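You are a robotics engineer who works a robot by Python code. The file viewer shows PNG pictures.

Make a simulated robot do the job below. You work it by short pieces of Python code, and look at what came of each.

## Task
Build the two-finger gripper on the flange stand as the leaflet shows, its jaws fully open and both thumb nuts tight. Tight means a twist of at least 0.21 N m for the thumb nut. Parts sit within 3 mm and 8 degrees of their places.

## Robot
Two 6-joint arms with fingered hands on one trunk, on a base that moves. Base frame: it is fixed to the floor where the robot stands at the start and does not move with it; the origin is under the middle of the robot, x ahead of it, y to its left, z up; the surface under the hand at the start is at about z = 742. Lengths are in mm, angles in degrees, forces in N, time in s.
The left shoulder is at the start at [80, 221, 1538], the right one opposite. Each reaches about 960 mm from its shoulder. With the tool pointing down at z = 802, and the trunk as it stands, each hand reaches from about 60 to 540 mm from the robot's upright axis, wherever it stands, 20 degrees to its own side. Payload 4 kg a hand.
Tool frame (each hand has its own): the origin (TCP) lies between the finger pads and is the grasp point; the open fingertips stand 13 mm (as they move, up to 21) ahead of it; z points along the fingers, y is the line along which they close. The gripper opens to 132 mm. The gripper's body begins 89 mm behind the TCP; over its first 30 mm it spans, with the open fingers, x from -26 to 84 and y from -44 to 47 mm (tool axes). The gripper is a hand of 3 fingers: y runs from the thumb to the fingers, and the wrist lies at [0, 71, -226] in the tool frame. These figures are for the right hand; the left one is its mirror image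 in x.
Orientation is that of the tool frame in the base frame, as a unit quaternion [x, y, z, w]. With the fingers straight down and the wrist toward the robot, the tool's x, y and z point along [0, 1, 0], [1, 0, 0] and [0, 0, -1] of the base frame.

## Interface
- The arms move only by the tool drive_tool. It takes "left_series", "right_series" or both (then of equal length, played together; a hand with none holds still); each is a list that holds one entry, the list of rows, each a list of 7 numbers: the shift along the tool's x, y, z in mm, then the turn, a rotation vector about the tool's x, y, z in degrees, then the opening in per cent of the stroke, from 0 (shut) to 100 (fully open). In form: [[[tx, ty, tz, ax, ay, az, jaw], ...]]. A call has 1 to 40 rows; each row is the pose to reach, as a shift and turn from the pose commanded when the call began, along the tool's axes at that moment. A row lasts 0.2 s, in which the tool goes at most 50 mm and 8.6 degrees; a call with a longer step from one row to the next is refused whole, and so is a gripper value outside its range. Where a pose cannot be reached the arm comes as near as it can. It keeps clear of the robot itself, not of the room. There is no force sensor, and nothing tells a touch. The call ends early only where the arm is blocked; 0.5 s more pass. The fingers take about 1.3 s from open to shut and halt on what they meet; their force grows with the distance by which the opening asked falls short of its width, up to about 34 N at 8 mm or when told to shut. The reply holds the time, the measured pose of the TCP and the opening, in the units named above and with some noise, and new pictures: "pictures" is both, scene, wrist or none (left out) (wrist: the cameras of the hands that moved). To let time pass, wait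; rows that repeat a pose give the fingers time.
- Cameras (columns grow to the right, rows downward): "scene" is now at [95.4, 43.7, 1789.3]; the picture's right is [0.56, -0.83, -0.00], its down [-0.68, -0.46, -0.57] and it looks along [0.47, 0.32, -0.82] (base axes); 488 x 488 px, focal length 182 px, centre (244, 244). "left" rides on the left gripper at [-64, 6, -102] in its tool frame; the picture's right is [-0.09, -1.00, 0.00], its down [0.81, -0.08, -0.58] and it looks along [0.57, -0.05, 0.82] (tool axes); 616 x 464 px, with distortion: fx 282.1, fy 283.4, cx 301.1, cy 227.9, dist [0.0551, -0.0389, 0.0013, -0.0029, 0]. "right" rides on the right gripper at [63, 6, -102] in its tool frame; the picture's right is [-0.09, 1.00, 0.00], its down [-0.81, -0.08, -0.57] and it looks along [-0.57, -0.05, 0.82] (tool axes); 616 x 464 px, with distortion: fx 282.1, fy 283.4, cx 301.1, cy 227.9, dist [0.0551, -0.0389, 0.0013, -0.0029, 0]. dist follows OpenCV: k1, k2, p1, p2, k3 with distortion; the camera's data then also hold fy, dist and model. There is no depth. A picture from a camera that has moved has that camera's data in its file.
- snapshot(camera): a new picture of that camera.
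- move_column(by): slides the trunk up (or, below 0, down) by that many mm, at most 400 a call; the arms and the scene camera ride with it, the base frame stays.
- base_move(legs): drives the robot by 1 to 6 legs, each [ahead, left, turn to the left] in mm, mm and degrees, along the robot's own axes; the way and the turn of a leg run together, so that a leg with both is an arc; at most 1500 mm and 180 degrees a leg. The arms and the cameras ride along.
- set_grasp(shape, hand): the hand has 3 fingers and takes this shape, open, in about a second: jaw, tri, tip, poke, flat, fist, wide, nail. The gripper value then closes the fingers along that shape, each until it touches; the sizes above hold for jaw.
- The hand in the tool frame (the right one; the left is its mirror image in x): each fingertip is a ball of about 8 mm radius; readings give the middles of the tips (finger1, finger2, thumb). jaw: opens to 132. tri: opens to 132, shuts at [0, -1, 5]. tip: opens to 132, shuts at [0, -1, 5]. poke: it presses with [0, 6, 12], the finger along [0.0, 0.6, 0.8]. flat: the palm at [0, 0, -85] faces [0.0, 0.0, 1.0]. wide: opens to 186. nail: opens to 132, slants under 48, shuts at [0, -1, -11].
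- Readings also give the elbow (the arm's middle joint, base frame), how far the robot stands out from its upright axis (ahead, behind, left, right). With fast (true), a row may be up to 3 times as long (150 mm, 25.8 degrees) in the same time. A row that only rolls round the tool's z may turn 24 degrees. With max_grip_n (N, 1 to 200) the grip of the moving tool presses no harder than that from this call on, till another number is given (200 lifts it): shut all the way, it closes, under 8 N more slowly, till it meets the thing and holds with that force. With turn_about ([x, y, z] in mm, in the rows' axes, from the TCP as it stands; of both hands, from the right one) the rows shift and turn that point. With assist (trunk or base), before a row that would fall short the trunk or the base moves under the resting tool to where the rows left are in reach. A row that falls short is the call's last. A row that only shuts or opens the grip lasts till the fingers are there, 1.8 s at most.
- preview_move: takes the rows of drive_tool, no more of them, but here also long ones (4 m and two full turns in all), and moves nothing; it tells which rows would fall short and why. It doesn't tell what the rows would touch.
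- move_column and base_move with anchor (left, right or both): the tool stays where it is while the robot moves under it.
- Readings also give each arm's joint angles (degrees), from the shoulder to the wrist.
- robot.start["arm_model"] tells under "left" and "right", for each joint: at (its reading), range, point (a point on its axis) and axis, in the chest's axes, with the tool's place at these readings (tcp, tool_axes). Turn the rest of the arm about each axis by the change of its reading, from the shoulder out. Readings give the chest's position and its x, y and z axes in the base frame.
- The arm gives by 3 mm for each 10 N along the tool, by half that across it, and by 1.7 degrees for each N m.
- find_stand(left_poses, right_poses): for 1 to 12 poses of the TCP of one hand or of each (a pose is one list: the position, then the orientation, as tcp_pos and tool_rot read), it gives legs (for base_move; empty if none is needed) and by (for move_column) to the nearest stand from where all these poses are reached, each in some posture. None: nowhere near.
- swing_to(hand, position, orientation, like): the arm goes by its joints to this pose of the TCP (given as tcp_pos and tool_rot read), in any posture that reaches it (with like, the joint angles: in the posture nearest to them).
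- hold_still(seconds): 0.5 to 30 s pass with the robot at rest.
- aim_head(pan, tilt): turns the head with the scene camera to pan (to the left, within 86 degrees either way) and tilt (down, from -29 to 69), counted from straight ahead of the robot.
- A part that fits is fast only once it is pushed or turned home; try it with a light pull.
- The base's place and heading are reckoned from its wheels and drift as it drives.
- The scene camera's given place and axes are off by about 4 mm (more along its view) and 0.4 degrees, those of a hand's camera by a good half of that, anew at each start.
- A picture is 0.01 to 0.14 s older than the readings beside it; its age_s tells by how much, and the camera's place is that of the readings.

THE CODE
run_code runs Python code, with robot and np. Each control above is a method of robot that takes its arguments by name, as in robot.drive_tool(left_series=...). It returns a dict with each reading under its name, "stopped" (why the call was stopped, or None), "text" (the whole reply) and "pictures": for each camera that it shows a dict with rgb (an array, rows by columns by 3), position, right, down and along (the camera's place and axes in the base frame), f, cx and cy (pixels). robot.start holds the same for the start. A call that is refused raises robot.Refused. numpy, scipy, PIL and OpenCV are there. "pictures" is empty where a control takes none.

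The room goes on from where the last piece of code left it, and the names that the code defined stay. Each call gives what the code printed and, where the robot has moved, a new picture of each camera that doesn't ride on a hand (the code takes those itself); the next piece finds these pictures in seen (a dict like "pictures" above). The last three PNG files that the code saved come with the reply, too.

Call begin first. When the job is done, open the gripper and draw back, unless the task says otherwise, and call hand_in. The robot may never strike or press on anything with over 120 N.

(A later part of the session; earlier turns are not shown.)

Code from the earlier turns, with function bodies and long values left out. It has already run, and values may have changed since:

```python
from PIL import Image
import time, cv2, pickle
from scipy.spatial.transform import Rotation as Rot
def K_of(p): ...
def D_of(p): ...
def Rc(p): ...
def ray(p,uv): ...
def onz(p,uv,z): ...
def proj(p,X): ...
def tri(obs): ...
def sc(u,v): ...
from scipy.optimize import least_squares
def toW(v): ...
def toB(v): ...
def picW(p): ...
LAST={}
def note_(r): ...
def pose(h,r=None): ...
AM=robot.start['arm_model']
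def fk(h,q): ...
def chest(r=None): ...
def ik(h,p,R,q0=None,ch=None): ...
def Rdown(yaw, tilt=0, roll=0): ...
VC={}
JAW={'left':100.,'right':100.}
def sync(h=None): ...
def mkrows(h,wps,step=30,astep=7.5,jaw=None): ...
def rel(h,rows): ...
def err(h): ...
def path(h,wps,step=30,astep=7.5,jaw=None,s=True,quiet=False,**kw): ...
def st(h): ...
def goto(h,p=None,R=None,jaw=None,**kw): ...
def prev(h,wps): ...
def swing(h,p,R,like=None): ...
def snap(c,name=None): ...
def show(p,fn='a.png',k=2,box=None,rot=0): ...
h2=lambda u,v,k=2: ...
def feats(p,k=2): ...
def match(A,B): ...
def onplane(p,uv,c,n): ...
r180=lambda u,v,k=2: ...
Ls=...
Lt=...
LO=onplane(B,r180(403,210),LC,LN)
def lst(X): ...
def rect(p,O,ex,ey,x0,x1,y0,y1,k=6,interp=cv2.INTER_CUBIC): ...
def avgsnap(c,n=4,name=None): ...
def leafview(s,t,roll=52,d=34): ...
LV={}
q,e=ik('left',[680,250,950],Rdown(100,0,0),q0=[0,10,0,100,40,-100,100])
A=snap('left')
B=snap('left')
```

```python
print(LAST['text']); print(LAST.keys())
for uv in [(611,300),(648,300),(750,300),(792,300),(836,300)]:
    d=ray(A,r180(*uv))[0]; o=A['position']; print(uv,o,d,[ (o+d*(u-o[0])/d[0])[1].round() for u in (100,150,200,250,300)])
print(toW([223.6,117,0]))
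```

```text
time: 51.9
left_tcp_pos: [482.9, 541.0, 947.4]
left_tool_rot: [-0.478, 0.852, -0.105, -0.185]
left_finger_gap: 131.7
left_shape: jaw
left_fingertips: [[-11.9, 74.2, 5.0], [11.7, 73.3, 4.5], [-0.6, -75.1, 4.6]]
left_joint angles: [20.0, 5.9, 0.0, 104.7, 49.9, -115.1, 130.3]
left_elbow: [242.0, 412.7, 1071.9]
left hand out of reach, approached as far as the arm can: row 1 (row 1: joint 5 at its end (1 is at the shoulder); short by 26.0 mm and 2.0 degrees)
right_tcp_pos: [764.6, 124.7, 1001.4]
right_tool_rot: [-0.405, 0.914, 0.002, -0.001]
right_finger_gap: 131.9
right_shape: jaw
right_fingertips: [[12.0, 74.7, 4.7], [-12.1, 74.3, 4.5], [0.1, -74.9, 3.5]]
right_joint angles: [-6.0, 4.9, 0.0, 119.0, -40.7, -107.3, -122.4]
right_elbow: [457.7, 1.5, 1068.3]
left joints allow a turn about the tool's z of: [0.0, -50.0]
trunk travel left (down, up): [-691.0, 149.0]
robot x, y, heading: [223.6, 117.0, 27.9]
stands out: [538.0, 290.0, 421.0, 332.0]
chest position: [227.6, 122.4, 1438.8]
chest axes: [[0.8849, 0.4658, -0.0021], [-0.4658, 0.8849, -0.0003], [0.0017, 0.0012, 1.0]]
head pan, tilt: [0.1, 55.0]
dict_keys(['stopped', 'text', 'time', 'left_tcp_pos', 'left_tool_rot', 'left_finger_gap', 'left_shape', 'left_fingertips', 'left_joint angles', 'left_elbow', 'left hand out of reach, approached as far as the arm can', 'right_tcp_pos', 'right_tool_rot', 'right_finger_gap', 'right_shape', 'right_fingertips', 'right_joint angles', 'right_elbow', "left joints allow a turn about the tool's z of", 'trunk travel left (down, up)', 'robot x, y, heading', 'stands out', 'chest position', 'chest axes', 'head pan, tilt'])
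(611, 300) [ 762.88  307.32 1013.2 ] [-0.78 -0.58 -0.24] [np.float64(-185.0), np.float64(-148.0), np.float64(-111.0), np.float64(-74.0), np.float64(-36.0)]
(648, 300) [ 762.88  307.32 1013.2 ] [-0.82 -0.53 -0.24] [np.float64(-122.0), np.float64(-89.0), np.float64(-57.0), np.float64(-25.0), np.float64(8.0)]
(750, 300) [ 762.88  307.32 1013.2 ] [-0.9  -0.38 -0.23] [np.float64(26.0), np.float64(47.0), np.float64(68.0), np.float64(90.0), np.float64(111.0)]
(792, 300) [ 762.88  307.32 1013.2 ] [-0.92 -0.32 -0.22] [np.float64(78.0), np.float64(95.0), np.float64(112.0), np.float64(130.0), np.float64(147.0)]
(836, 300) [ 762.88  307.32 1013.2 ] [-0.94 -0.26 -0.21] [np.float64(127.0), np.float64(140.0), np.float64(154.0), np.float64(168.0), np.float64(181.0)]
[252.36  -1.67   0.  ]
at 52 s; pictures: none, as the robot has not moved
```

```python
def path(h,wps,step=30,astep=7.5,jaw=None,s=True,quiet=False,**kw):
    if s: sync(h)
    rows=mkrows(h,wps,step,astep,jaw)
    while rows:
        n=min(len(rows),40)
        while n>1 and max(np.degrees(Rot.from_matrix(VC[h][1].T@x[1]).magnitude()) for x in rows[:n])>160: n-=1
        part,rows=rows[:n],rows[n:]
        r=note_(robot.drive_tool(**{h+'_series':[rel(h,part)]},pictures='none',**kw))
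        VC[h]=(part[-1][0],part[-1][1]); JAW[h]=part[-1][2]
        odd=[k for k in r if 'out of reach' in k or 'short' in k]
        if r['stopped'] or odd:
            print('STOPPED',r['stopped'],[(k,r[k]) for k in odd]); st(h); raise RuntimeError('stopped')
    if not quiet: st(h)
    return r
# fast analytic-free feasibility via seeds
def ik2(h,p,R,ch=None):
    best=None
    yaw=np.degrees(np.arctan2(R[1,1],R[0,1])); s=-1 if yaw>0 else 1
    for q0 in ([0,20,0,90,30*s,-90,100*s],[0,20,0,90,-20*s,-70,-160*s]):
        if h=='left': q0=[q0[0],q0[1],0,q0[3],-q0[4],q0[5],-q0[6]]
        q,e=ik(h,p,R,q0=q0,ch=ch)
        if best is None or e<best[1]: best=(q,e)
        if e<.01: break
    return best
t=time.time()
for bu in (300,400):
  for cz in (1350,1450,1550):
    ch=(np.array([bu+5,0,cz]),np.eye(3))
    for P in ([730,0,790],[730,0,900],[620,-350,760],[1100,-240,755],[1100,200,755]):
        print(bu,cz,P,''.join('#' if ik2('right',P,Rdown(y),ch)[1]<.5 else '.' for y in range(0,360,30)))
print(time.time()-t)
```

```text
300 1350 [730, 0, 790] ....###.###.
300 1350 [730, 0, 900] .....##.##..
300 1350 [620, -350, 760] ..###.###...
300 1350 [1100, -240, 755] ............
300 1350 [1100, 200, 755] ............
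300 1450 [730, 0, 790] ...####.####
300 1450 [730, 0, 900] ....###.###.
300 1450 [620, -350, 760] .####.####..
300 1450 [1100, -240, 755] ............
300 1450 [1100, 200, 755] ............
300 1550 [730, 0, 790] #.#####.####
300 1550 [730, 0, 900] ...####.####
300 1550 [620, -350, 760] #####.######
300 1550 [1100, -240, 755] ............
300 1550 [1100, 200, 755] ............
400 1350 [730, 0, 790] ....#######.
400 1350 [730, 0, 900] .....######.
400 1350 [620, -350, 760] ..#######...
400 1350 [1100, -240, 755] ....##.##...
400 1350 [1100, 200, 755] ............
400 1450 [730, 0, 790] ....########
400 1450 [730, 0, 900] .....######.
400 1450 [620, -350, 760] ##########..
400 1450 [1100, -240, 755] ............
400 1450 [1100, 200, 755] ............
400 1550 [730, 0, 790] ############
400 1550 [730, 0, 900] ....########
400 1550 [620, -350, 760] ############
400 1550 [1100, -240, 755] ............
400 1550 [1100, 200, 755] ............
50.39523386955261
at 52 s; pictures: none, as the robot has not moved
```

```python
def rod(a,t):
    K=np.array([[0,-a[2],a[1]],[a[2],0,-a[0]],[-a[1],a[0],0]]); return np.eye(3)+np.sin(t)*K+(1-np.cos(t))*K@K
def sp1(a,p,q):
    p=p-a*(a@p); q=q-a*(a@q); return np.arctan2(a@np.cross(p,q),p@q)
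def ika(h,p,R,ch=None):
    cp,cR=ch or chest(); m=AM[h]
    pl=cR.T@(np.array(p,float)-cp); Rl=cR.T@R
    P=np.array(m['point'],float); A=np.array(m['axis'],float); A[2]=[1,0,0]; A/=np.linalg.norm(A,axis=1)[:,None]
    T0=np.array(m['tool_axes']).T; w=pl+Rl@(T0.T@(P[5]-np.array(m['tcp'])))
    out=[]
    for flip in (0,np.pi):
        t1=sp1(A[0],P[5]-P[1],w-P[1])+flip; R1=rod(A[0],t1); w1=R1.T@(w-P[1])
        l1=np.linalg.norm(P[3]-P[1]); l2=np.linalg.norm(P[5]-P[3]); d=np.linalg.norm(w1)
        c=(d*d-l1*l1-l2*l2)/(2*l1*l2)
        if abs(c)>1: return []
        cur=sp1(A[3],P[3]-P[1],P[5]-P[3]); t4=np.arccos(c)-cur; R4=rod(A[3],t4)
        t2=sp1(A[1],P[3]-P[1]+R4@(P[5]-P[3]),w1); R2=rod(A[1],t2)
        M=(R1@R2@R4).T@Rl@T0.T; tgt=M@A[6]
        base=sp1(A[5],A[4],A[6]); cc=np.clip(A[4]@tgt,-1,1)
        for sg in (1,-1):
            t6=sg*np.arccos(cc)-base; R6=rod(A[5],t6); t5=sp1(A[4],R6@A[6],tgt); R5=rod(A[4],t5)
            N=(R5@R6).T@M; t7=sp1(A[6],A[5],N@A[5])
            q=np.array(m['at'])+np.degrees([t1,t2,0,t4,t5,t6,t7]); q=(q+180)%360-180
            rg=np.array(m['range']); mg=np.delete(np.minimum(q-rg[:,0],rg[:,1]-q),2).min()
            out.append((mg,q))
    return sorted(out,key=lambda x:-x[0])
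def marg(h,p,R,ch=None,neg=True):
    o=[x for x in ika(h,p,R,ch) if (x[1][5]<0 or not neg) and abs(x[1][0])<120]
    return o[0] if o else (-99,None)
p,R=pose('right'); print(ika('right',p,R)[0],LAST['right_joint angles'])
for bu in (440,500):
  for cz in (1200,1300,1400,1500,1580):
    ch=(np.array([bu+5,0,cz]),np.eye(3))
    print(bu,cz,' | '.join(''.join('#' if marg('right',P,Rdown(y),ch)[0]>2 else '.' for y in range(0,360,15)) for P in ([730,0,790],[730,0,900],[620,-350,760],[1100,-240,755],[1100,200,755])))
```

```text
(np.float64(7.594241733568822), array([ -6.17,   5.42,   0.  , 118.26, 139.33, 107.41,  57.76])) [-6.0, 4.9, 0.0, 119.0, -40.7, -107.3, -122.4]
440 1200 ...........####.####.... | ........................ | ........................ | ......######.######..... | ...........###.####.....
440 1300 ..........#####.#####... | ............###.####.... | ...############......... | ..##########.##########. | ........................
440 1400 ........#######.#######. | ..........#####.#####... | .################....... | ......######.######..... | ........................
440 1500 #.....#########.######## | .........######.#######. | ######################## | ........................ | ........................
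440 1580 ###############.######## | .......########.######## | ######################## | ........................ | ........................
500 1200 ............#......#.... | ........................ | ........................ | ......######.#####...... | ........#######.######..
500 1300 ...........#####.#####.. | ............#........... | ..#####.###.##.......... | .....#######.#######.... | ...........####.####....
500 1400 .........#######.######. | ...........#####.#####.. | #######.###.###......... | ..##########.##########. | ........................
500 1500 ##.....#########.####### | .........#######.######. | #######.################ | ........####.####....... | ........................
500 1580 ######################## | #.......########.####### | ######################## | ........................ | ........................
at 52 s; pictures: none, as the robot has not moved
```

```python
goto('left',[680,280,930],Rdown(140,0,0))
r=note_(robot.move_column(by=140)); sync()
goto('left',[600,330,1060],Rdown(150,0,0))
r=note_(robot.base_move(legs=[[220,0,0]])); print(r['stopped'],r['robot x, y, heading'],toW(r['robot x, y, heading'][:2]+[0]))
note_(robot.hold_still(seconds=1)); sync(); st('left'); st('right')
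r=robot.aim_head(pan=0,tilt=69)
ps=snap('scene','s1'); show(ps,'a.png',k=5,box=(110,110,390,300))
show(snap('right'),'b.png',rot=180)
```

```text
left p [680.28 278.3  931.2 ] err [ 0.28 -1.7   1.2 ] [-0.04  0.23 -0.02] gap 131.7 q [ 20 -10   0 122  34 -90 127] chz 1438.8
left p [ 600.22  328.8  1061.2 ] err [ 0.22 -1.2   1.2 ] [-0.16 -0.28 -0.27] gap 131.7 q [ 36 -20   0 129  36 -90 120] chz 1578.2
None [418.0, 223.3, 28.2] [473.91   0.92   0.  ]
left p [ 818.15  329.69 1062.8 ] err [0. 0. 0.] [0. 0. 0.] gap 131.7 q [ 36 -20   0 129  36 -90 120] chz 1576.9
right p [ 952.98 -247.24 1139.7 ] err [0. 0. 0.] [0. 0. 0.] gap 131.9 q [  -6    5    0  119  -41 -107 -122] chz 1576.9
at 62 s; pictures: scene, a.png, b.png
```

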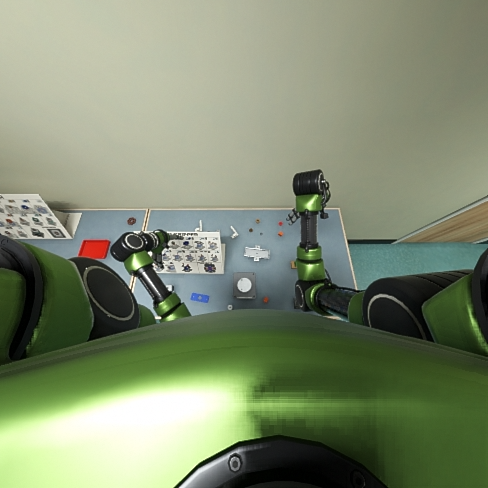

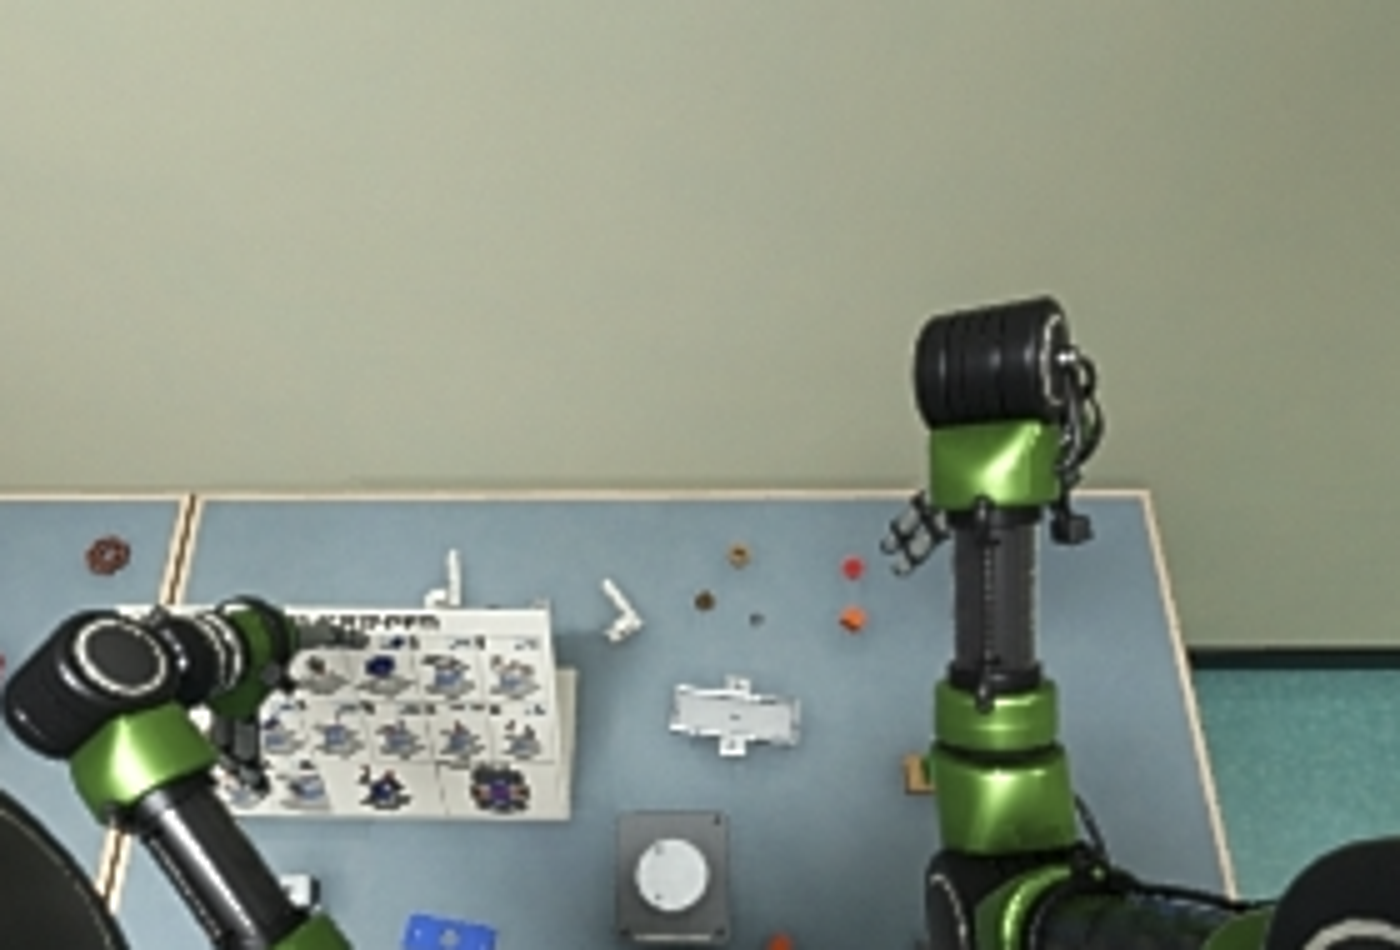

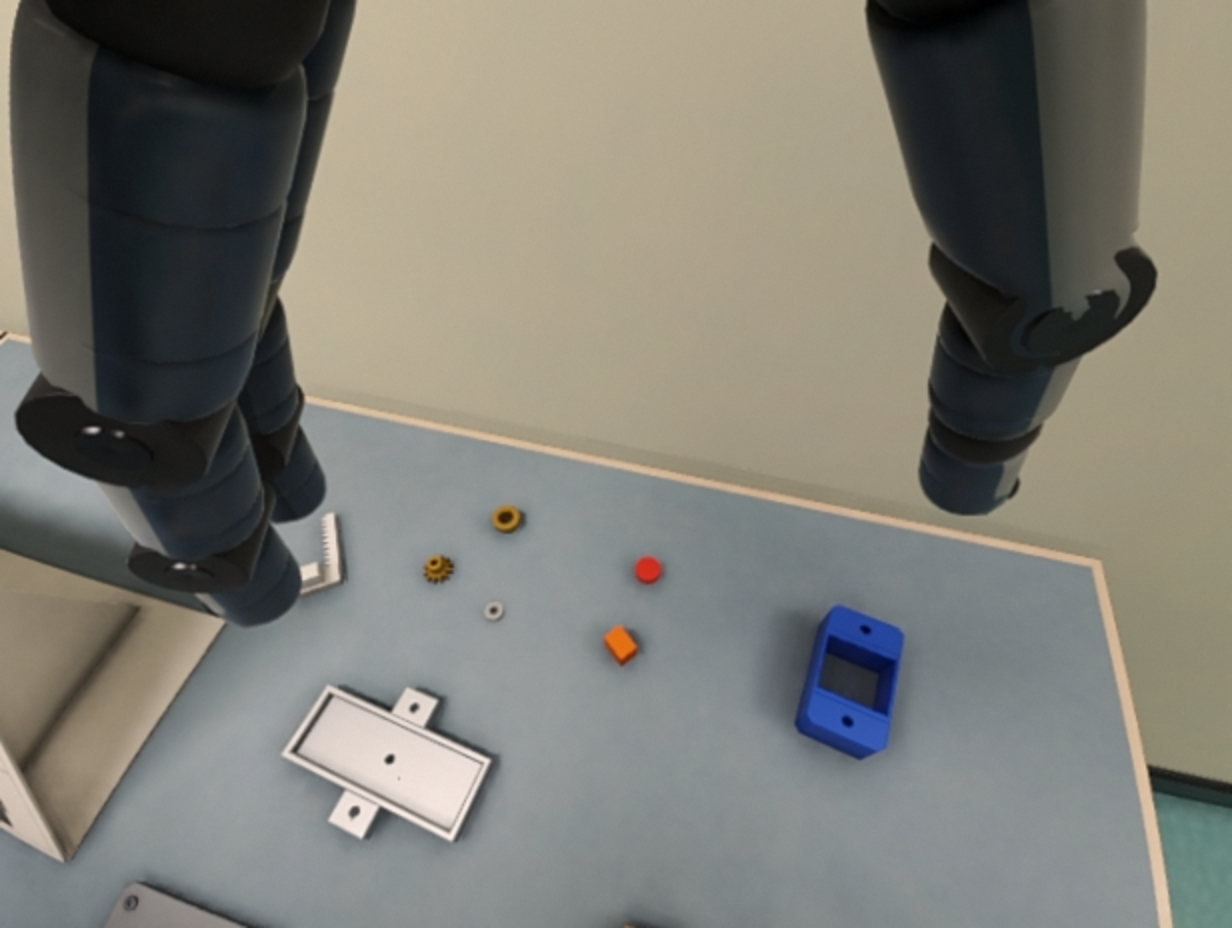

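```python
def settle(t=0.6): note_(robot.hold_still(seconds=t))
def feas(h,wps,step=25,astep=6):
    sync(h); rows=mkrows(h,wps,step,astep); q=np.array(LAST[h+'_joint angles']); mm=999
    for p,R,_ in rows:
        o=ika(h,p,R)
        if not o: return -99
        mg,qq=min(o,key=lambda x:np.abs(x[1]-q).max())
        if np.abs(qq-q).max()>60: return -98
        q=qq; mm=min(mm,mg)
    return mm
def move(h,p,R,**kw):
    m=feas(h,[(p,R)])
    if m>1: return goto(h,p,R,**kw)
    mg,q=marg(h,p,R)
    assert mg>0.5,('unreachable',mg,q)
    print('swing',m); swing(h,p,R,like=q)
def lookpose(T,R,off): return np.array(T,float)-R@np.array(off,float)
S0=np.array([730,0,750.])
goto('right',[800,-200,1000],Rdown(130))
CAL={'right':[],'left':[]}
for yaw,tl,rl,off in [(150,0,0,(10,0,110)),(120,0,0,(10,0,90)),(90,15,0,(20,0,90)),(120,0,15,(0,0,100)),(150,0,-15,(0,0,100)),(180,0,0,(20,0,80)),(180,-15,0,(10,0,120))]:
    R=Rdown(yaw,tl,rl); P=lookpose(S0,R,off); m=feas('right',[(P,R)])
    print(yaw,tl,rl,P,m)
    if m<1: continue
    goto('right',P,R); settle(); CAL['right'].append(avgsnap('right',3))
show(CAL['right'][0],'a.png'); show(CAL['right'][-1],'b.png')
```

```text
right p [ 798.89 -201.55  999.7 ] err [-1.11 -1.55 -0.3 ] [-0.34 -0.04 -0.33] gap 131.9 q [ -21  -26    0  123  -38  -83 -109] chz 1577.4
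150 0 0 [735.     8.66 860.  ] 26.925236203637724
right p [732.54  10.64 863.5 ] err [-2.46  1.98  3.5 ] [-0.13 -0.39  0.38] gap 131.9 q [-66 -11   0  88 -40 -84 -77] chz 1576.4
120 0 0 [738.66   5.   840.  ] 18.643133028651377
right p [739.87   3.12 837.9 ] err [ 1.21 -1.88 -2.1 ] [ 0.23  0.12 -0.1 ] gap 131.9 q [-62  -5   0  78 -33 -96 -54] chz 1576.4
90 15 0 [750.    23.29 836.93] 2.0339891140460367
right p [751.1   24.67 838.  ] err [1.1  1.37 1.07] [-0.3  -0.12 -0.19] gap 131.9 q [ -62   15    0   48  -25 -113  -27] chz 1578.1
120 0 15 [752.41  12.94 846.59] 3.4660393204972593
right p [752.86  12.63 845.8 ] err [ 0.44 -0.31 -0.79] [0.41 0.12 0.25] gap 131.9 q [ -56    5    0   66  -30 -102  -67] chz 1578.1
150 0 -15 [717.06 -22.41 846.59] 16.901693214061822
right p [716.35 -23.   846.3 ] err [-0.71 -0.59 -0.29] [-0.3  -0.12  0.17] gap 131.9 q [-69 -23   0  93 -45 -70 -60] chz 1578.0
180 0 0 [730.  20. 830.] 39.388343878046726
right p [730.5   20.22 830.6 ] err [0.5  0.22 0.6 ] [ 0.16 -0.04 -0.26] gap 131.9 q [-66 -13   0  84 -43 -60 -95] chz 1577.0
180 -15 0 [761.06  10.   865.91] 47.25917222932556
right p [761.32   9.6  864.5 ] err [ 0.27 -0.4  -1.41] [0.05 0.16 0.32] gap 131.9 q [ -50  -10    0   89  -21  -64 -124] chz 1576.9
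at 80 s; pictures: scene, a.png, b.png
```

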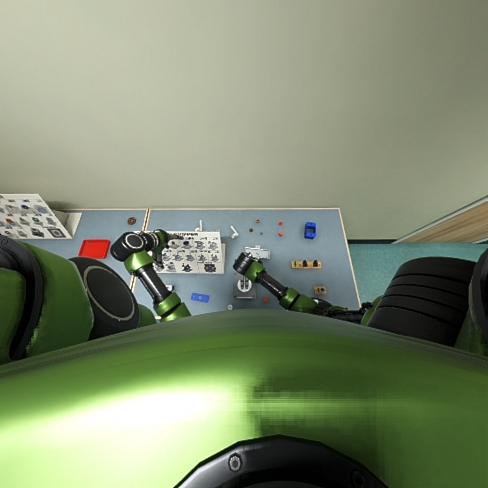

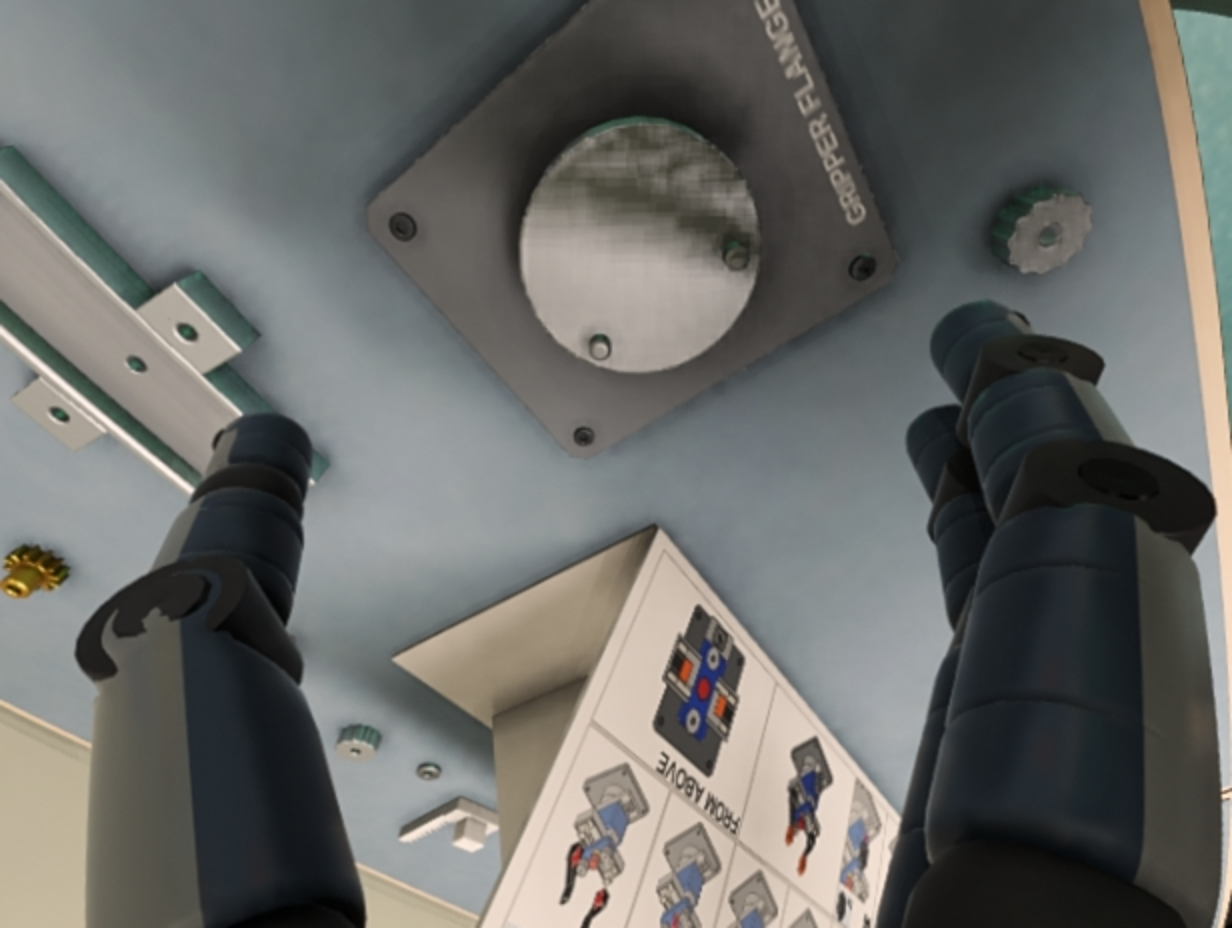

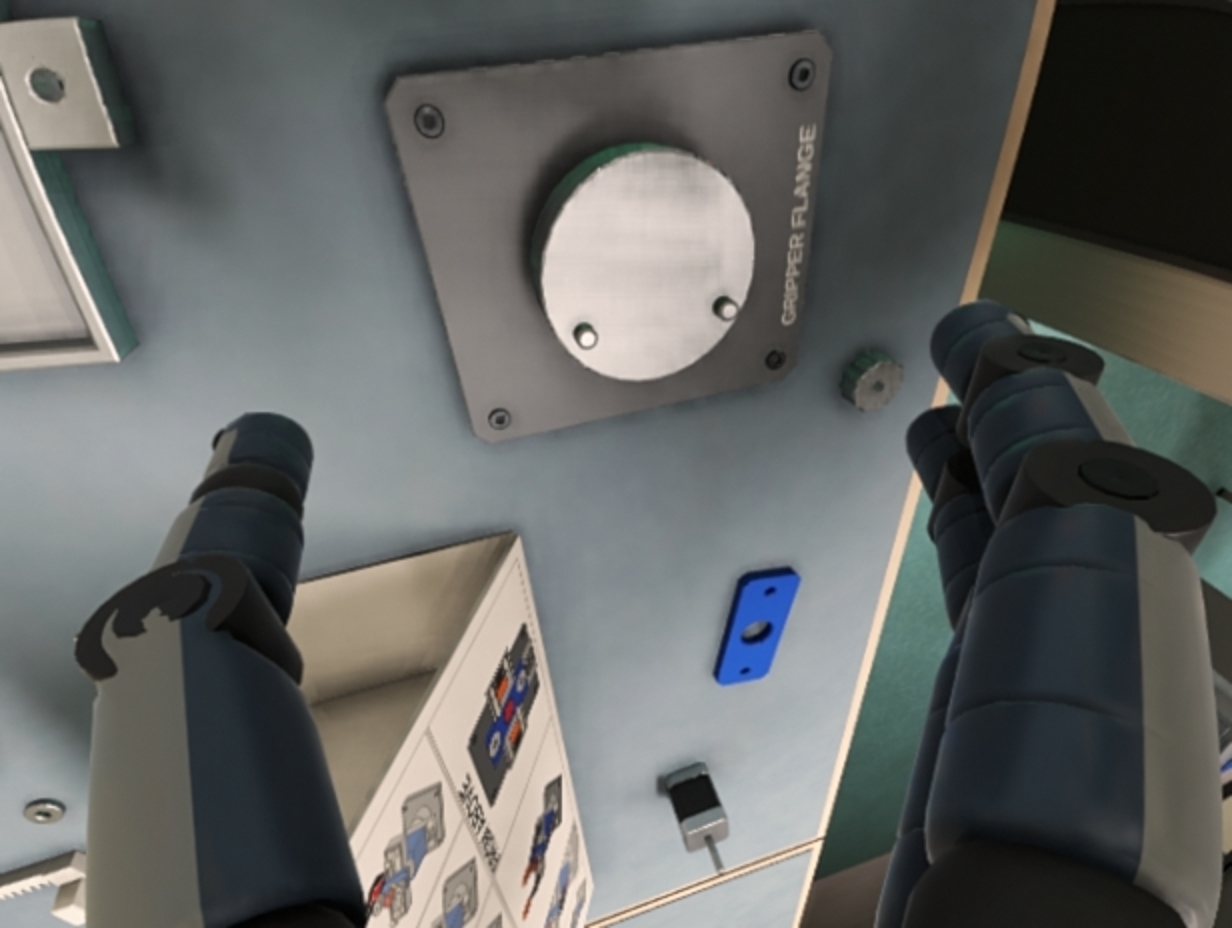

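```python
for yaw,tl,rl,off in [(205,0,0,(10,0,110)),(225,0,0,(15,0,70)),(210,10,15,(0,0,100)),(200,-10,-20,(-10,0,100)),(180,15,0,(0,0,70)),(160,0,0,(30,0,150))]:
    R=Rdown(yaw,tl,rl); P=lookpose(S0,R,off); m=feas('right',[(P,R)])
    print(yaw,tl,rl,P,m)
    if m<1: continue
    goto('right',P,R); settle(); CAL['right'].append(avgsnap('right',3))
from PIL import ImageDraw
def top(p,c,z,w=80,hh=None,k=6):
    # top view: picture up = +u, picture left = +v
    hh=hh or w
    return rect(p,[c[0],c[1],z],[0,-1,0],[-1,0,0],-w,w,-hh,hh,k)
def tile(ims,n):
    ims=list(ims)
    while len(ims)%n: ims.append(np.zeros_like(ims[0]))
    return np.vstack([np.hstack(ims[i:i+n]) for i in range(0,len(ims),n)])
Image.fromarray(tile([top(p,S0,750,90,k=2) for p in CAL['right']],4)).save('a.png')
```

```text
205 0 0 [725.77   9.06 860.  ] 44.56436660157286
right p [724.62  10.43 861.1 ] err [-1.16  1.37  1.1 ] [-0.16  0.   -0.3 ] gap 131.9 q [ -62  -20    0   95  -33  -47 -126] chz 1578.0
225 0 0 [719.39  10.61 820.  ] 15.887998724993253
right p [718.69   9.51 821.7 ] err [-0.7 -1.1  1.7] [-0.07  0.48 -0.14] gap 131.9 q [ -57  -19    0   87  -16  -30 -156] chz 1578.0
210 10 15 [702.53  14.03 845.13] 23.833563206087632
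right p [702.65  14.07 842.6 ] err [ 0.12  0.04 -2.53] [-0.09 -0.47  0.37] gap 131.9 q [ -84  -16    0   85  -58  -60 -104] chz 1577.6
200 -10 -20 [759.69 -35.59 839.17] -3.5175246226754098
180 15 0 [711.88   0.   817.61] 24.436429884275526
right p [715.32   0.2  818.6 ] err [3.44 0.2  0.99] [0.12 0.06 0.09] gap 131.9 q [-82 -16   0  79 -61 -68 -72] chz 1577.5
160 0 0 [740.26  28.19 900.  ] 30.084375325305814
right p [737.11  28.6  898.  ] err [-3.16  0.41 -2.  ] [ 0.15 -0.07  0.03] gap 131.9 q [-67 -12   0  95 -40 -83 -88] chz 1577.5
at 90 s; pictures: scene, a.png
```

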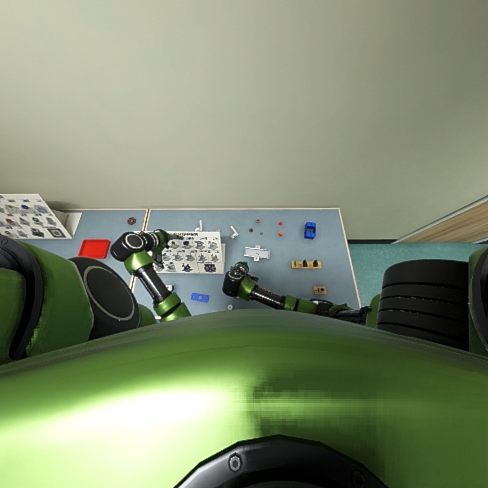

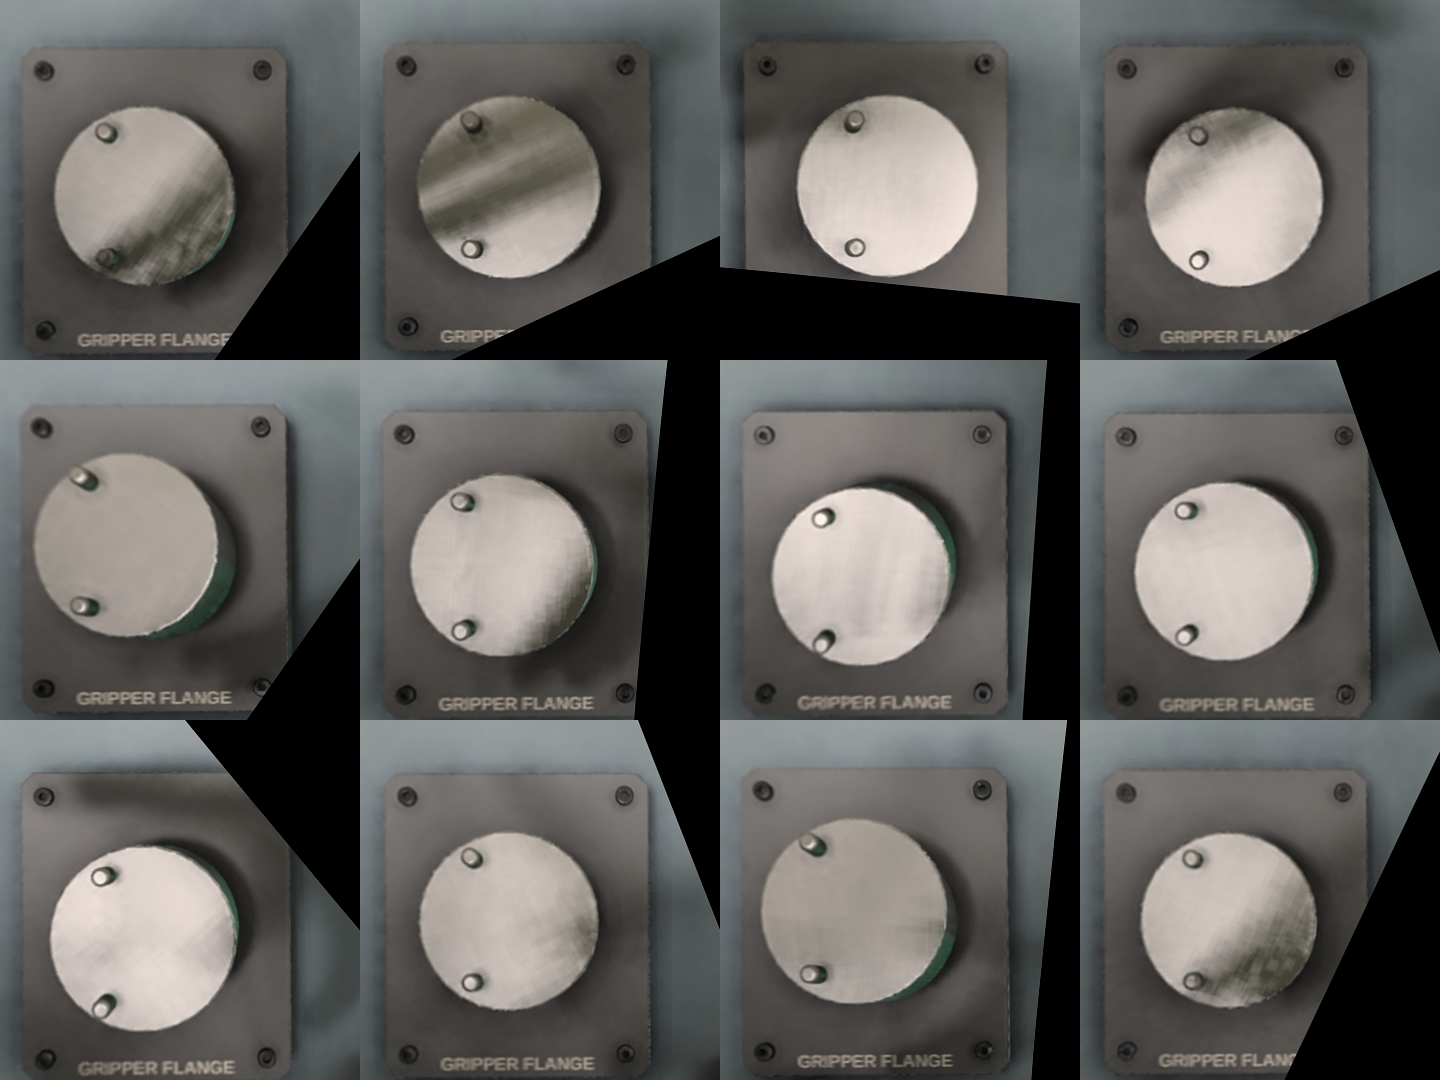

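```python
from scipy.ndimage import map_coordinates, gaussian_filter
def corr(p,d):
    q=dict(p); R=Rc(p); q['position']=p['position']+R@np.array(d[:3]); R2=R@Rot.from_rotvec(np.radians(d[3:6])).as_matrix()
    q['right'],q['down'],q['along']=R2.T; return q
def fimg(p):
    if 'fl' not in p: p['fl']=gaussian_filter(p['rgb'].astype(np.float32),(0.5,0.5,0))
    return p['fl']
def edges(p,X,T,rng=3.,sign=None,thr=4.,prefer=0.5):
    uv=proj(p,X).reshape(-1,2); t=proj(p,X+0.1*T).reshape(-1,2)-uv; t/=np.linalg.norm(t,axis=1)[:,None]+1e-9
    n=np.c_[t[:,1],-t[:,0]]; s=np.arange(-rng-1,rng+1.01,.25); im=fimg(p)
    prof=0
    for o in (-.8,0,.8):
        xy=uv[:,None,:]+s[None,:,None]*n[:,None,:]+o*t[:,None,:]
        prof=prof+np.stack([map_coordinates(im[...,c],[xy[...,1],xy[...,0]],order=1,mode='nearest') for c in range(3)],-1)/3
    g=(prof[:,4:]-prof[:,:-4]); s2=s[2:-2]
    G=np.linalg.norm(g,axis=2)/1.732 if sign is None else np.maximum(0,sign*g.mean(2))
    pk=(G[:,1:-1]>=G[:,:-2])&(G[:,1:-1]>=G[:,2:]); sc_=G[:,1:-1]*pk*(1-prefer*np.abs(s2[1:-1])/(rng+1))
    i=sc_.argmax(1)+1; k=np.arange(len(uv)); a,b,c=G[k,i-1],G[k,i],G[k,i+1]
    off=s2[i]+.25*np.clip((a-c)/(2*(a-2*b+c)-1e-9),-1,1)
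    ok=(sc_.max(1)>thr)&(uv[:,0]>4)&(uv[:,0]<im.shape[1]-5)&(uv[:,1]>4)&(uv[:,1]<im.shape[0]-5)
    return uv+off[:,None]*n,n,ok
def circ(c,r,n=48,a0=0,a1=360):
    a=np.radians(np.linspace(a0,a1,n,endpoint=(a1-a0<360)))
    return np.array(c,float)+r*np.c_[np.cos(a),np.sin(a),0*a], np.c_[-np.sin(a),np.cos(a),0*a]
def seg(a,b,sp=1.5,trim=0.):
    a=np.array(a,float);b=np.array(b,float);L=np.linalg.norm(b-a);t=(b-a)/L
    n=max(2,int(round(L/sp))) if sp>0 else int(-sp)
    return a+np.linspace(trim,L-trim,n)[:,None]*t, np.tile(t,(n,1))
def cat(L): return np.vstack([x[0] for x in L]),np.vstack([x[1] for x in L])
def blob(p,c,z,r,search=5,dark=True):
    k=6; w=r+search+3; im=top(p,c,z,w,k=k).astype(np.float32).mean(2)
    if im.min()<1 and (im<1).mean()>.02: return None
    n=int((r+1.5)*k); yy,xx=np.mgrid[-n:n+1,-n:n+1]; d=np.hypot(xx,yy)/k
    inn=((d<r)&(d>r-1.5)).astype(np.float32); out=((d>=r)&(d<r+1.5)).astype(np.float32); K=out/out.sum()-inn/inn.sum()
    R=cv2.filter2D(im,-1,K if dark else -K); m=int(im.shape[0]/2-search*k); R2=R[m:-m,m:-m]; iy,ix=np.unravel_index(R2.argmax(),R2.shape)
    return np.array([c[0]+w-(iy+m+.5)/k,c[1]+w-(ix+m+.5)/k,z])
SCR=np.array([[785,68,750],[785,-41,750],[655,68,750],[655,-41,750.]])
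def screwobs(pics,SCR):
    obs=[]
    for i,p in enumerate(pics):
        for j,c in enumerate(SCR):
            b=blob(p,c,c[2],4.9,4)
            if b is not None: obs.append((i,j,proj(p,b)))
    return obs
obs=screwobs(CAL['right'],SCR)
def f(x):
    return np.concatenate([proj(corr(CAL['right'][i],x[:6]),x[6:].reshape(-1,3)[j])-uv for i,j,uv in obs]+[x[:3]/20,x[3:6]/2])
s=least_squares(f,np.r_[np.zeros(6),SCR.ravel()],loss='soft_l1',f_scale=.5)
print(s.x[:6],s.x[6:].reshape(-1,3))
res=s.fun[:-6].reshape(-1,2); print(np.sqrt((res**2).mean()))
for i in range(12): print(i,[tuple(np.round(r,1).tolist()) for o,r in zip(obs,res) if o[0]==i])
```

```text
[-0.56 -2.02  0.43  0.2   0.05 -0.57] [[782.4   64.11 751.34]
 [783.53 -43.25 752.38]
 [655.01  61.95 751.33]
 [656.65 -45.07 751.85]]
0.6343081616123954
0 [(-0.3, 0.1), (-0.3, -0.0), (-0.6, -0.2)]
1 [(1.1, -0.2), (1.3, -0.5), (0.4, -0.1)]
2 [(-1.7, -0.2), (-2.7, -0.6)]
3 [(-0.1, 0.2), (-0.4, 0.1), (-0.9, 0.9)]
4 [(0.3, 0.1), (0.1, 0.0), (0.7, 0.2)]
5 [(-0.5, 0.0), (-0.5, 0.4), (-1.1, 0.4)]
6 [(-0.2, 0.0), (-0.1, -0.4), (0.5, -0.3), (0.7, -0.5)]
7 [(-0.2, 0.2), (-0.1, 0.0), (-0.3, 0.2)]
8 [(1.5, -1.7), (0.7, -0.9), (-0.1, -0.9)]
9 [(-0.2, 0.3), (-0.3, -0.2), (-0.1, 0.2), (-0.2, -0.2)]
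10 [(0.7, 0.1), (1.0, 0.1), (0.4, 0.1), (0.3, 0.4)]
11 [(0.2, 0.7), (0.0, 0.5), (0.2, 0.1)]
at 90 s; pictures: none, as the robot has not moved
```

```python
HE={'right':s.x[:6].copy(),'left':np.zeros(6)}
def Rz(a): a=np.radians(a); return np.array([[np.cos(a),-np.sin(a),0],[np.sin(a),np.cos(a),0],[0,0,1]])
def place(XT,c,yaw): R=Rz(yaw); return XT[0]@R.T+np.array(c,float), XT[1]@R.T
def standmodel(x):
    cu,cv,yaw,zs,a,b,rs,zf,rf=x[:9]
    L=[circ([i*a,j*b,zs],rs,14) for i in (1,-1) for j in (1,-1)]+[circ([0,0,zf],rf,70)]
    return place(cat(L),[cu,cv,0],yaw)
def overlay(p,X,box=None,k=3,col=(255,0,0),extra=None):
    uv=proj(p,X).reshape(-1,2)
    if box is None:
        g=uv[uv[:,0]>-1e3]; lo=np.maximum(g.min(0)-15,0).astype(int); hi=np.minimum(g.max(0)+15,p['rgb'].shape[1::-1]).astype(int); box=(*lo,*hi)
    im=Image.fromarray(p['rgb']).crop(box); im=im.resize((int(im.width*k),int(im.height*k)),Image.BICUBIC); d=ImageDraw.Draw(im)
    for U,cl in [(uv,col)]+([(proj(p,extra).reshape(-1,2),(0,255,0))] if extra is not None else []):
        for u,v in U:
            x=(u-box[0]+.5)*k-.5; y=(v-box[1]+.5)*k-.5; d.ellipse([x-1,y-1,x+1,y+1],fill=cl)
    return im
def sheet(ims,fn,W=1500):
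    x=y=hh=0; pos=[]
    for im in ims:
        if x+im.width>W and x>0: x=0;y+=hh;hh=0
        pos.append((x,y)); x+=im.width+4; hh=max(hh,im.height+4)
    S=Image.new('RGB',(max(p[0]+i.width for p,i in zip(pos,ims)),y+hh))
    for p,i in zip(pos,ims): S.paste(i,p)
    S.save(fn)
xs=np.array([719.4,9.4,0.8,751.6,63.6,53.6,4.7,772,40.])
pics=CAL['right']
def fitstand(pics,xs,he,rngs=(6,3,2,1.5)):
    x=np.r_[xs,he]
    for rng in rngs:
        X,T=standmodel(x); E=[edges(corr(p,x[9:]),X,T,rng) for p in pics]
        def f(x):
            X,_=standmodel(x)
            return np.concatenate([((proj(corr(p,x[9:]),X)-m)*n).sum(1)[ok] for p,(m,n,ok) in zip(pics,E)])
        s=least_squares(f,x,loss='soft_l1',f_scale=.4); x=s.x
    return x,E,np.median(np.abs(s.fun))
for p in pics: fimg(p)
x,E,rm=fitstand(pics,xs,HE['right']); print(x,rm)
X,T=standmodel(x)
for p,(m,n,ok) in zip(pics,E):
    pc=corr(p,x[9:])
    s=least_squares(lambda d:((proj(pc,X+d)-m)*n).sum(1)[ok],np.zeros(3),loss='soft_l1',f_scale=.3)
    print(s.x,np.median(np.abs(s.fun)).round(2))
sheet([overlay(corr(pics[i],x[9:]),X,k=2.5) for i in (2,6,8,10)],'a.png')
```

```text
[719.36   9.05   1.27 752.35  63.19  53.15   4.72 770.46  39.58  -1.2   -2.57   1.35   0.13   0.33  -0.9 ] 0.372718059140882
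[-0.32  0.12  0.28] 0.22
[ 0.33 -0.71  0.97] 0.23
[ 0.8   1.21 -0.69] 0.23
[-0.17  0.19  0.12] 0.17
[ 0.07  0.05 -0.18] 0.2
[-0.21 -0.17  0.03] 0.29
[-0.03  0.38 -0.56] 0.27
[-0.05  0.06 -0.21] 0.21
[0.2  0.36 1.11] 0.41
[-0.2  -0.05 -0.3 ] 0.22
[ 0.36 -0.32  0.26] 0.23
[ 0.05 -0.32  0.07] 0.21
at 90 s; pictures: a.png
```

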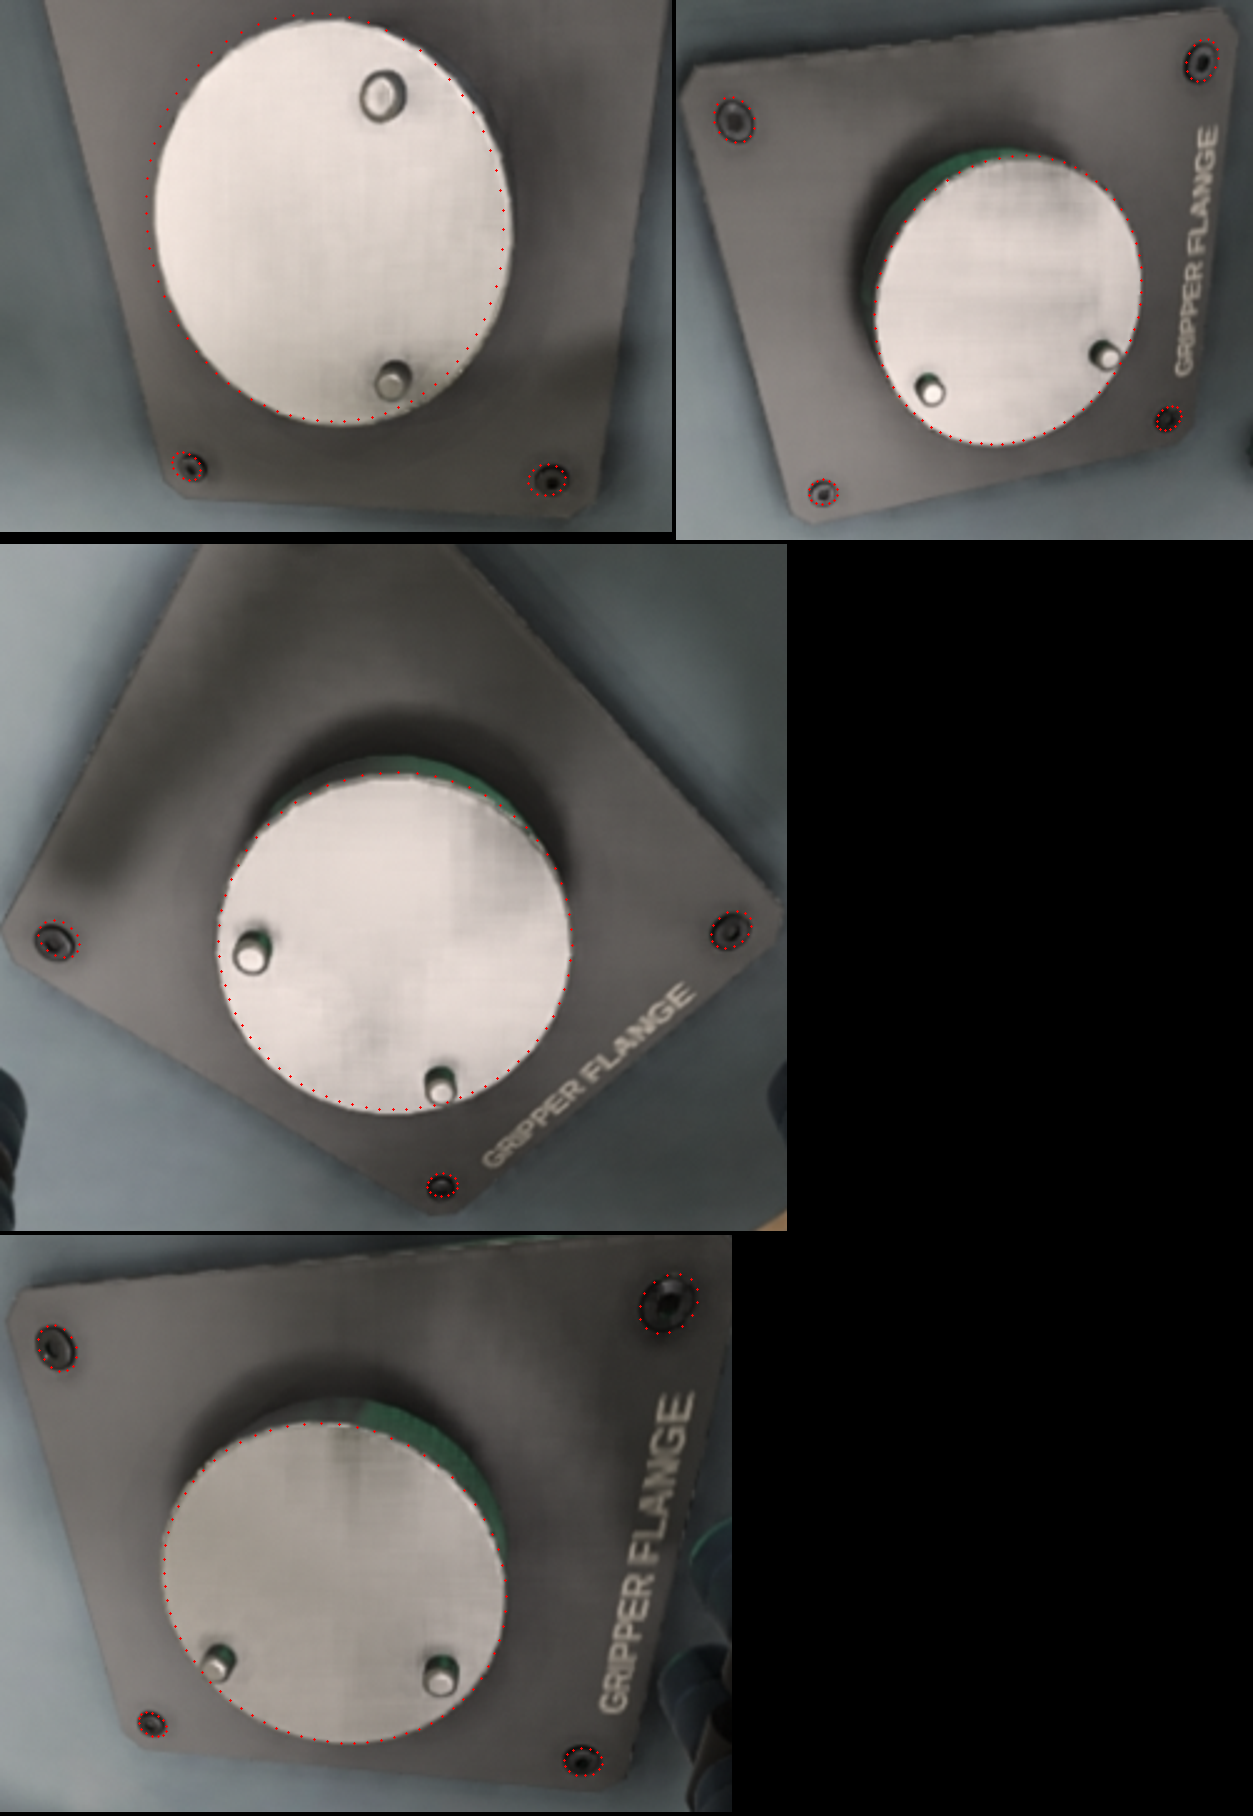

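```python
xs=x[:9].copy(); HE['right']=x[9:].copy()
def standoff(p,he):
    pc=corr(p,he); X,T=standmodel(xs); d=np.zeros(3)
    for rng in (5,2,1.5):
        m,n,ok=edges(pc,X+d,T,rng)
        s=least_squares(lambda d:((proj(pc,X+d)-m)*n).sum(1)[ok],d,loss='soft_l1',f_scale=.3); d=s.x
    return d
R=Rdown(180); P=lookpose([720,9,760],R,(-5,0,80))
goto('right',P,R)
for i in range(3):
    settle(.5); p=snap('right'); print('still',pose('right')[0]-P,standoff(p,HE['right']))
for d in [(1,0,0),(2,0,0),(3,0,0),(0,0,0),(0,1,0),(0,2,0),(0,0,0),(0,0,-1),(0,0,-2),(0,0,0),(20,0,0),(0,0,0),(-20,0,0),(0,0,0),(0,20,0),(0,0,0),(0,-20,0),(0,0,0),(0,0,30),(0,0,0)]:
    goto('right',P+d,R,s=False,quiet=True); a=pose('right')[0]-P; settle(.5); p=snap('right'); print(d,a,pose('right')[0]-P,err('right')[1],standoff(p,HE['right']),toW(LAST['chest position']))
```

```text
right p [719.83   1.65 840.7 ] err [-0.17 -2.35  0.7 ] [-0.41  0.02 -0.01] gap 131.9 q [-67 -17   0  89 -42 -62 -96] chz 1577.5
still [ 0.53 -1.25  1.3 ] [-0.73 -0.19 -0.83]
still [ 0.57 -1.38  1.3 ] [-0.73 -0.18 -0.78]
still [ 0.57 -1.38  1.3 ] [-0.73 -0.12 -0.79]
(1, 0, 0) [ 0.62 -1.29  1.2 ] [ 1.21 -1.04  0.9 ] [-0.41  0.02 -0.01] [-0.77 -0.18 -0.72] [ 473.35    0.09 1577.5 ]
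(2, 0, 0) [ 2.89 -1.93  1.9 ] [ 3.16 -1.85  1.6 ] [-0.41  0.02 -0.01] [0.21 0.78 0.58] [ 473.35    0.09 1577.5 ]
(3, 0, 0) [ 2.72 -1.39  2.4 ] [ 3.08 -1.36  2.  ] [-0.41  0.02 -0.01] [ 0.13  0.05 -0.02] [ 473.35    0.09 1577.5 ]
(0, 0, 0) [-0.29 -0.24  2.1 ] [-0.3  -0.47  2.  ] [-0.41  0.02 -0.01] [ 1.08  0.72 -0.44] [ 473.35    0.09 1577.5 ]
(0, 1, 0) [ 0.11 -0.34  2.5 ] [ 0.2  -0.17  2.4 ] [-0.41  0.02 -0.01] [-0.09 -0.29 -1.  ] [ 473.3   -0.  1577.5]
(0, 2, 0) [1.13 1.38 1.3 ] [1.14 1.6  1.3 ] [-0.41  0.02 -0.01] [ 1.09  0.67 -0.69] [ 473.35    0.09 1577.5 ]
(0, 0, 0) [ 0.97 -0.01  1.7 ] [ 1.14 -0.1   1.5 ] [-0.41  0.02 -0.01] [ 0.72 -0.27 -0.78] [ 473.35    0.09 1577.5 ]
(0, 0, -1) [0.98 0.44 0.2 ] [1.07 0.62 0.1 ] [-0.41  0.02 -0.01] [-0.5   1.44 -1.17] [ 473.35    0.09 1577.5 ]
(0, 0, -2) [ 1.28  0.17 -0.3 ] [ 1.33  0.25 -0.4 ] [-0.41  0.02 -0.01] [-0.35  0.32 -0.69] [ 473.35    0.09 1577.5 ]
(0, 0, 0) [0.41 0.86 0.2 ] [0.36 0.77 0.3 ] [-0.41  0.02 -0.01] [ 1.    1.09 -0.35] [ 473.35    0.09 1577.5 ]
(20, 0, 0) [20.53 -1.35  1.  ] [20.44 -1.3   1.  ] [-0.41  0.02 -0.01] [-0.13  0.31 -0.14] [ 473.35    0.09 1577.5 ]
(0, 0, 0) [ 2.17 -2.    1.9 ] [ 2.26 -2.05  1.8 ] [-0.41  0.02 -0.01] [ 0.14  0.16 -0.88] [ 473.35    0.09 1577.5 ]
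(-20, 0, 0) [-18.35  -3.1    2.5 ] [-18.25  -2.92   2.4 ] [-0.41  0.02 -0.01] [ 0.93 -0.71 -0.56] [ 473.3   -0.  1577.5]
(0, 0, 0) [ 2.37 -1.2   1.5 ] [ 2.32 -1.29  1.6 ] [-0.41  0.02 -0.01] [ 1.33 -0.12 -0.01] [ 473.35    0.09 1577.5 ]
(0, 20, 0) [ 1.5  17.83  1.2 ] [ 1.41 17.65  1.3 ] [-0.41  0.02 -0.01] [0.6  1.23 0.15] [ 474.1   -0.2 1578.1]
(0, 0, 0) [0.8  0.54 1.7 ] [0.67 0.49 1.8 ] [-0.41  0.02 -0.01] [0.29 1.   0.68] [ 474.69    0.28 1577.9 ]
(0, -20, 0) [  0.56 -19.95   1.2 ] [  1.05 -19.87   1.7 ] [-0.41  0.02 -0.01] [-0.46  1.02  0.04] [ 474.6    0.1 1577.9]
(0, 0, 0) [ 0.33 -0.57  1.5 ] [ 0.5  -0.89  1.3 ] [-0.31  0.08 -0.01] [ 0.57  0.26 -0.51] [ 473.51   -0.68 1576.7 ]
(0, 0, 30) [ 1.73 -1.77 31.2 ] [ 1.59 -1.81 31.3 ] [-0.31  0.08 -0.01] [ 0.14  0.79 -0.46] [ 473.41   -0.85 1576.8 ]
(0, 0, 0) [ 1.12 -0.99  2.8 ] [ 0.98 -1.26  2.8 ] [-0.31  0.08 -0.01] [-0.03  0.72  0.27] [ 473.51   -0.68 1576.7 ]
at 117 s; pictures: scene
```

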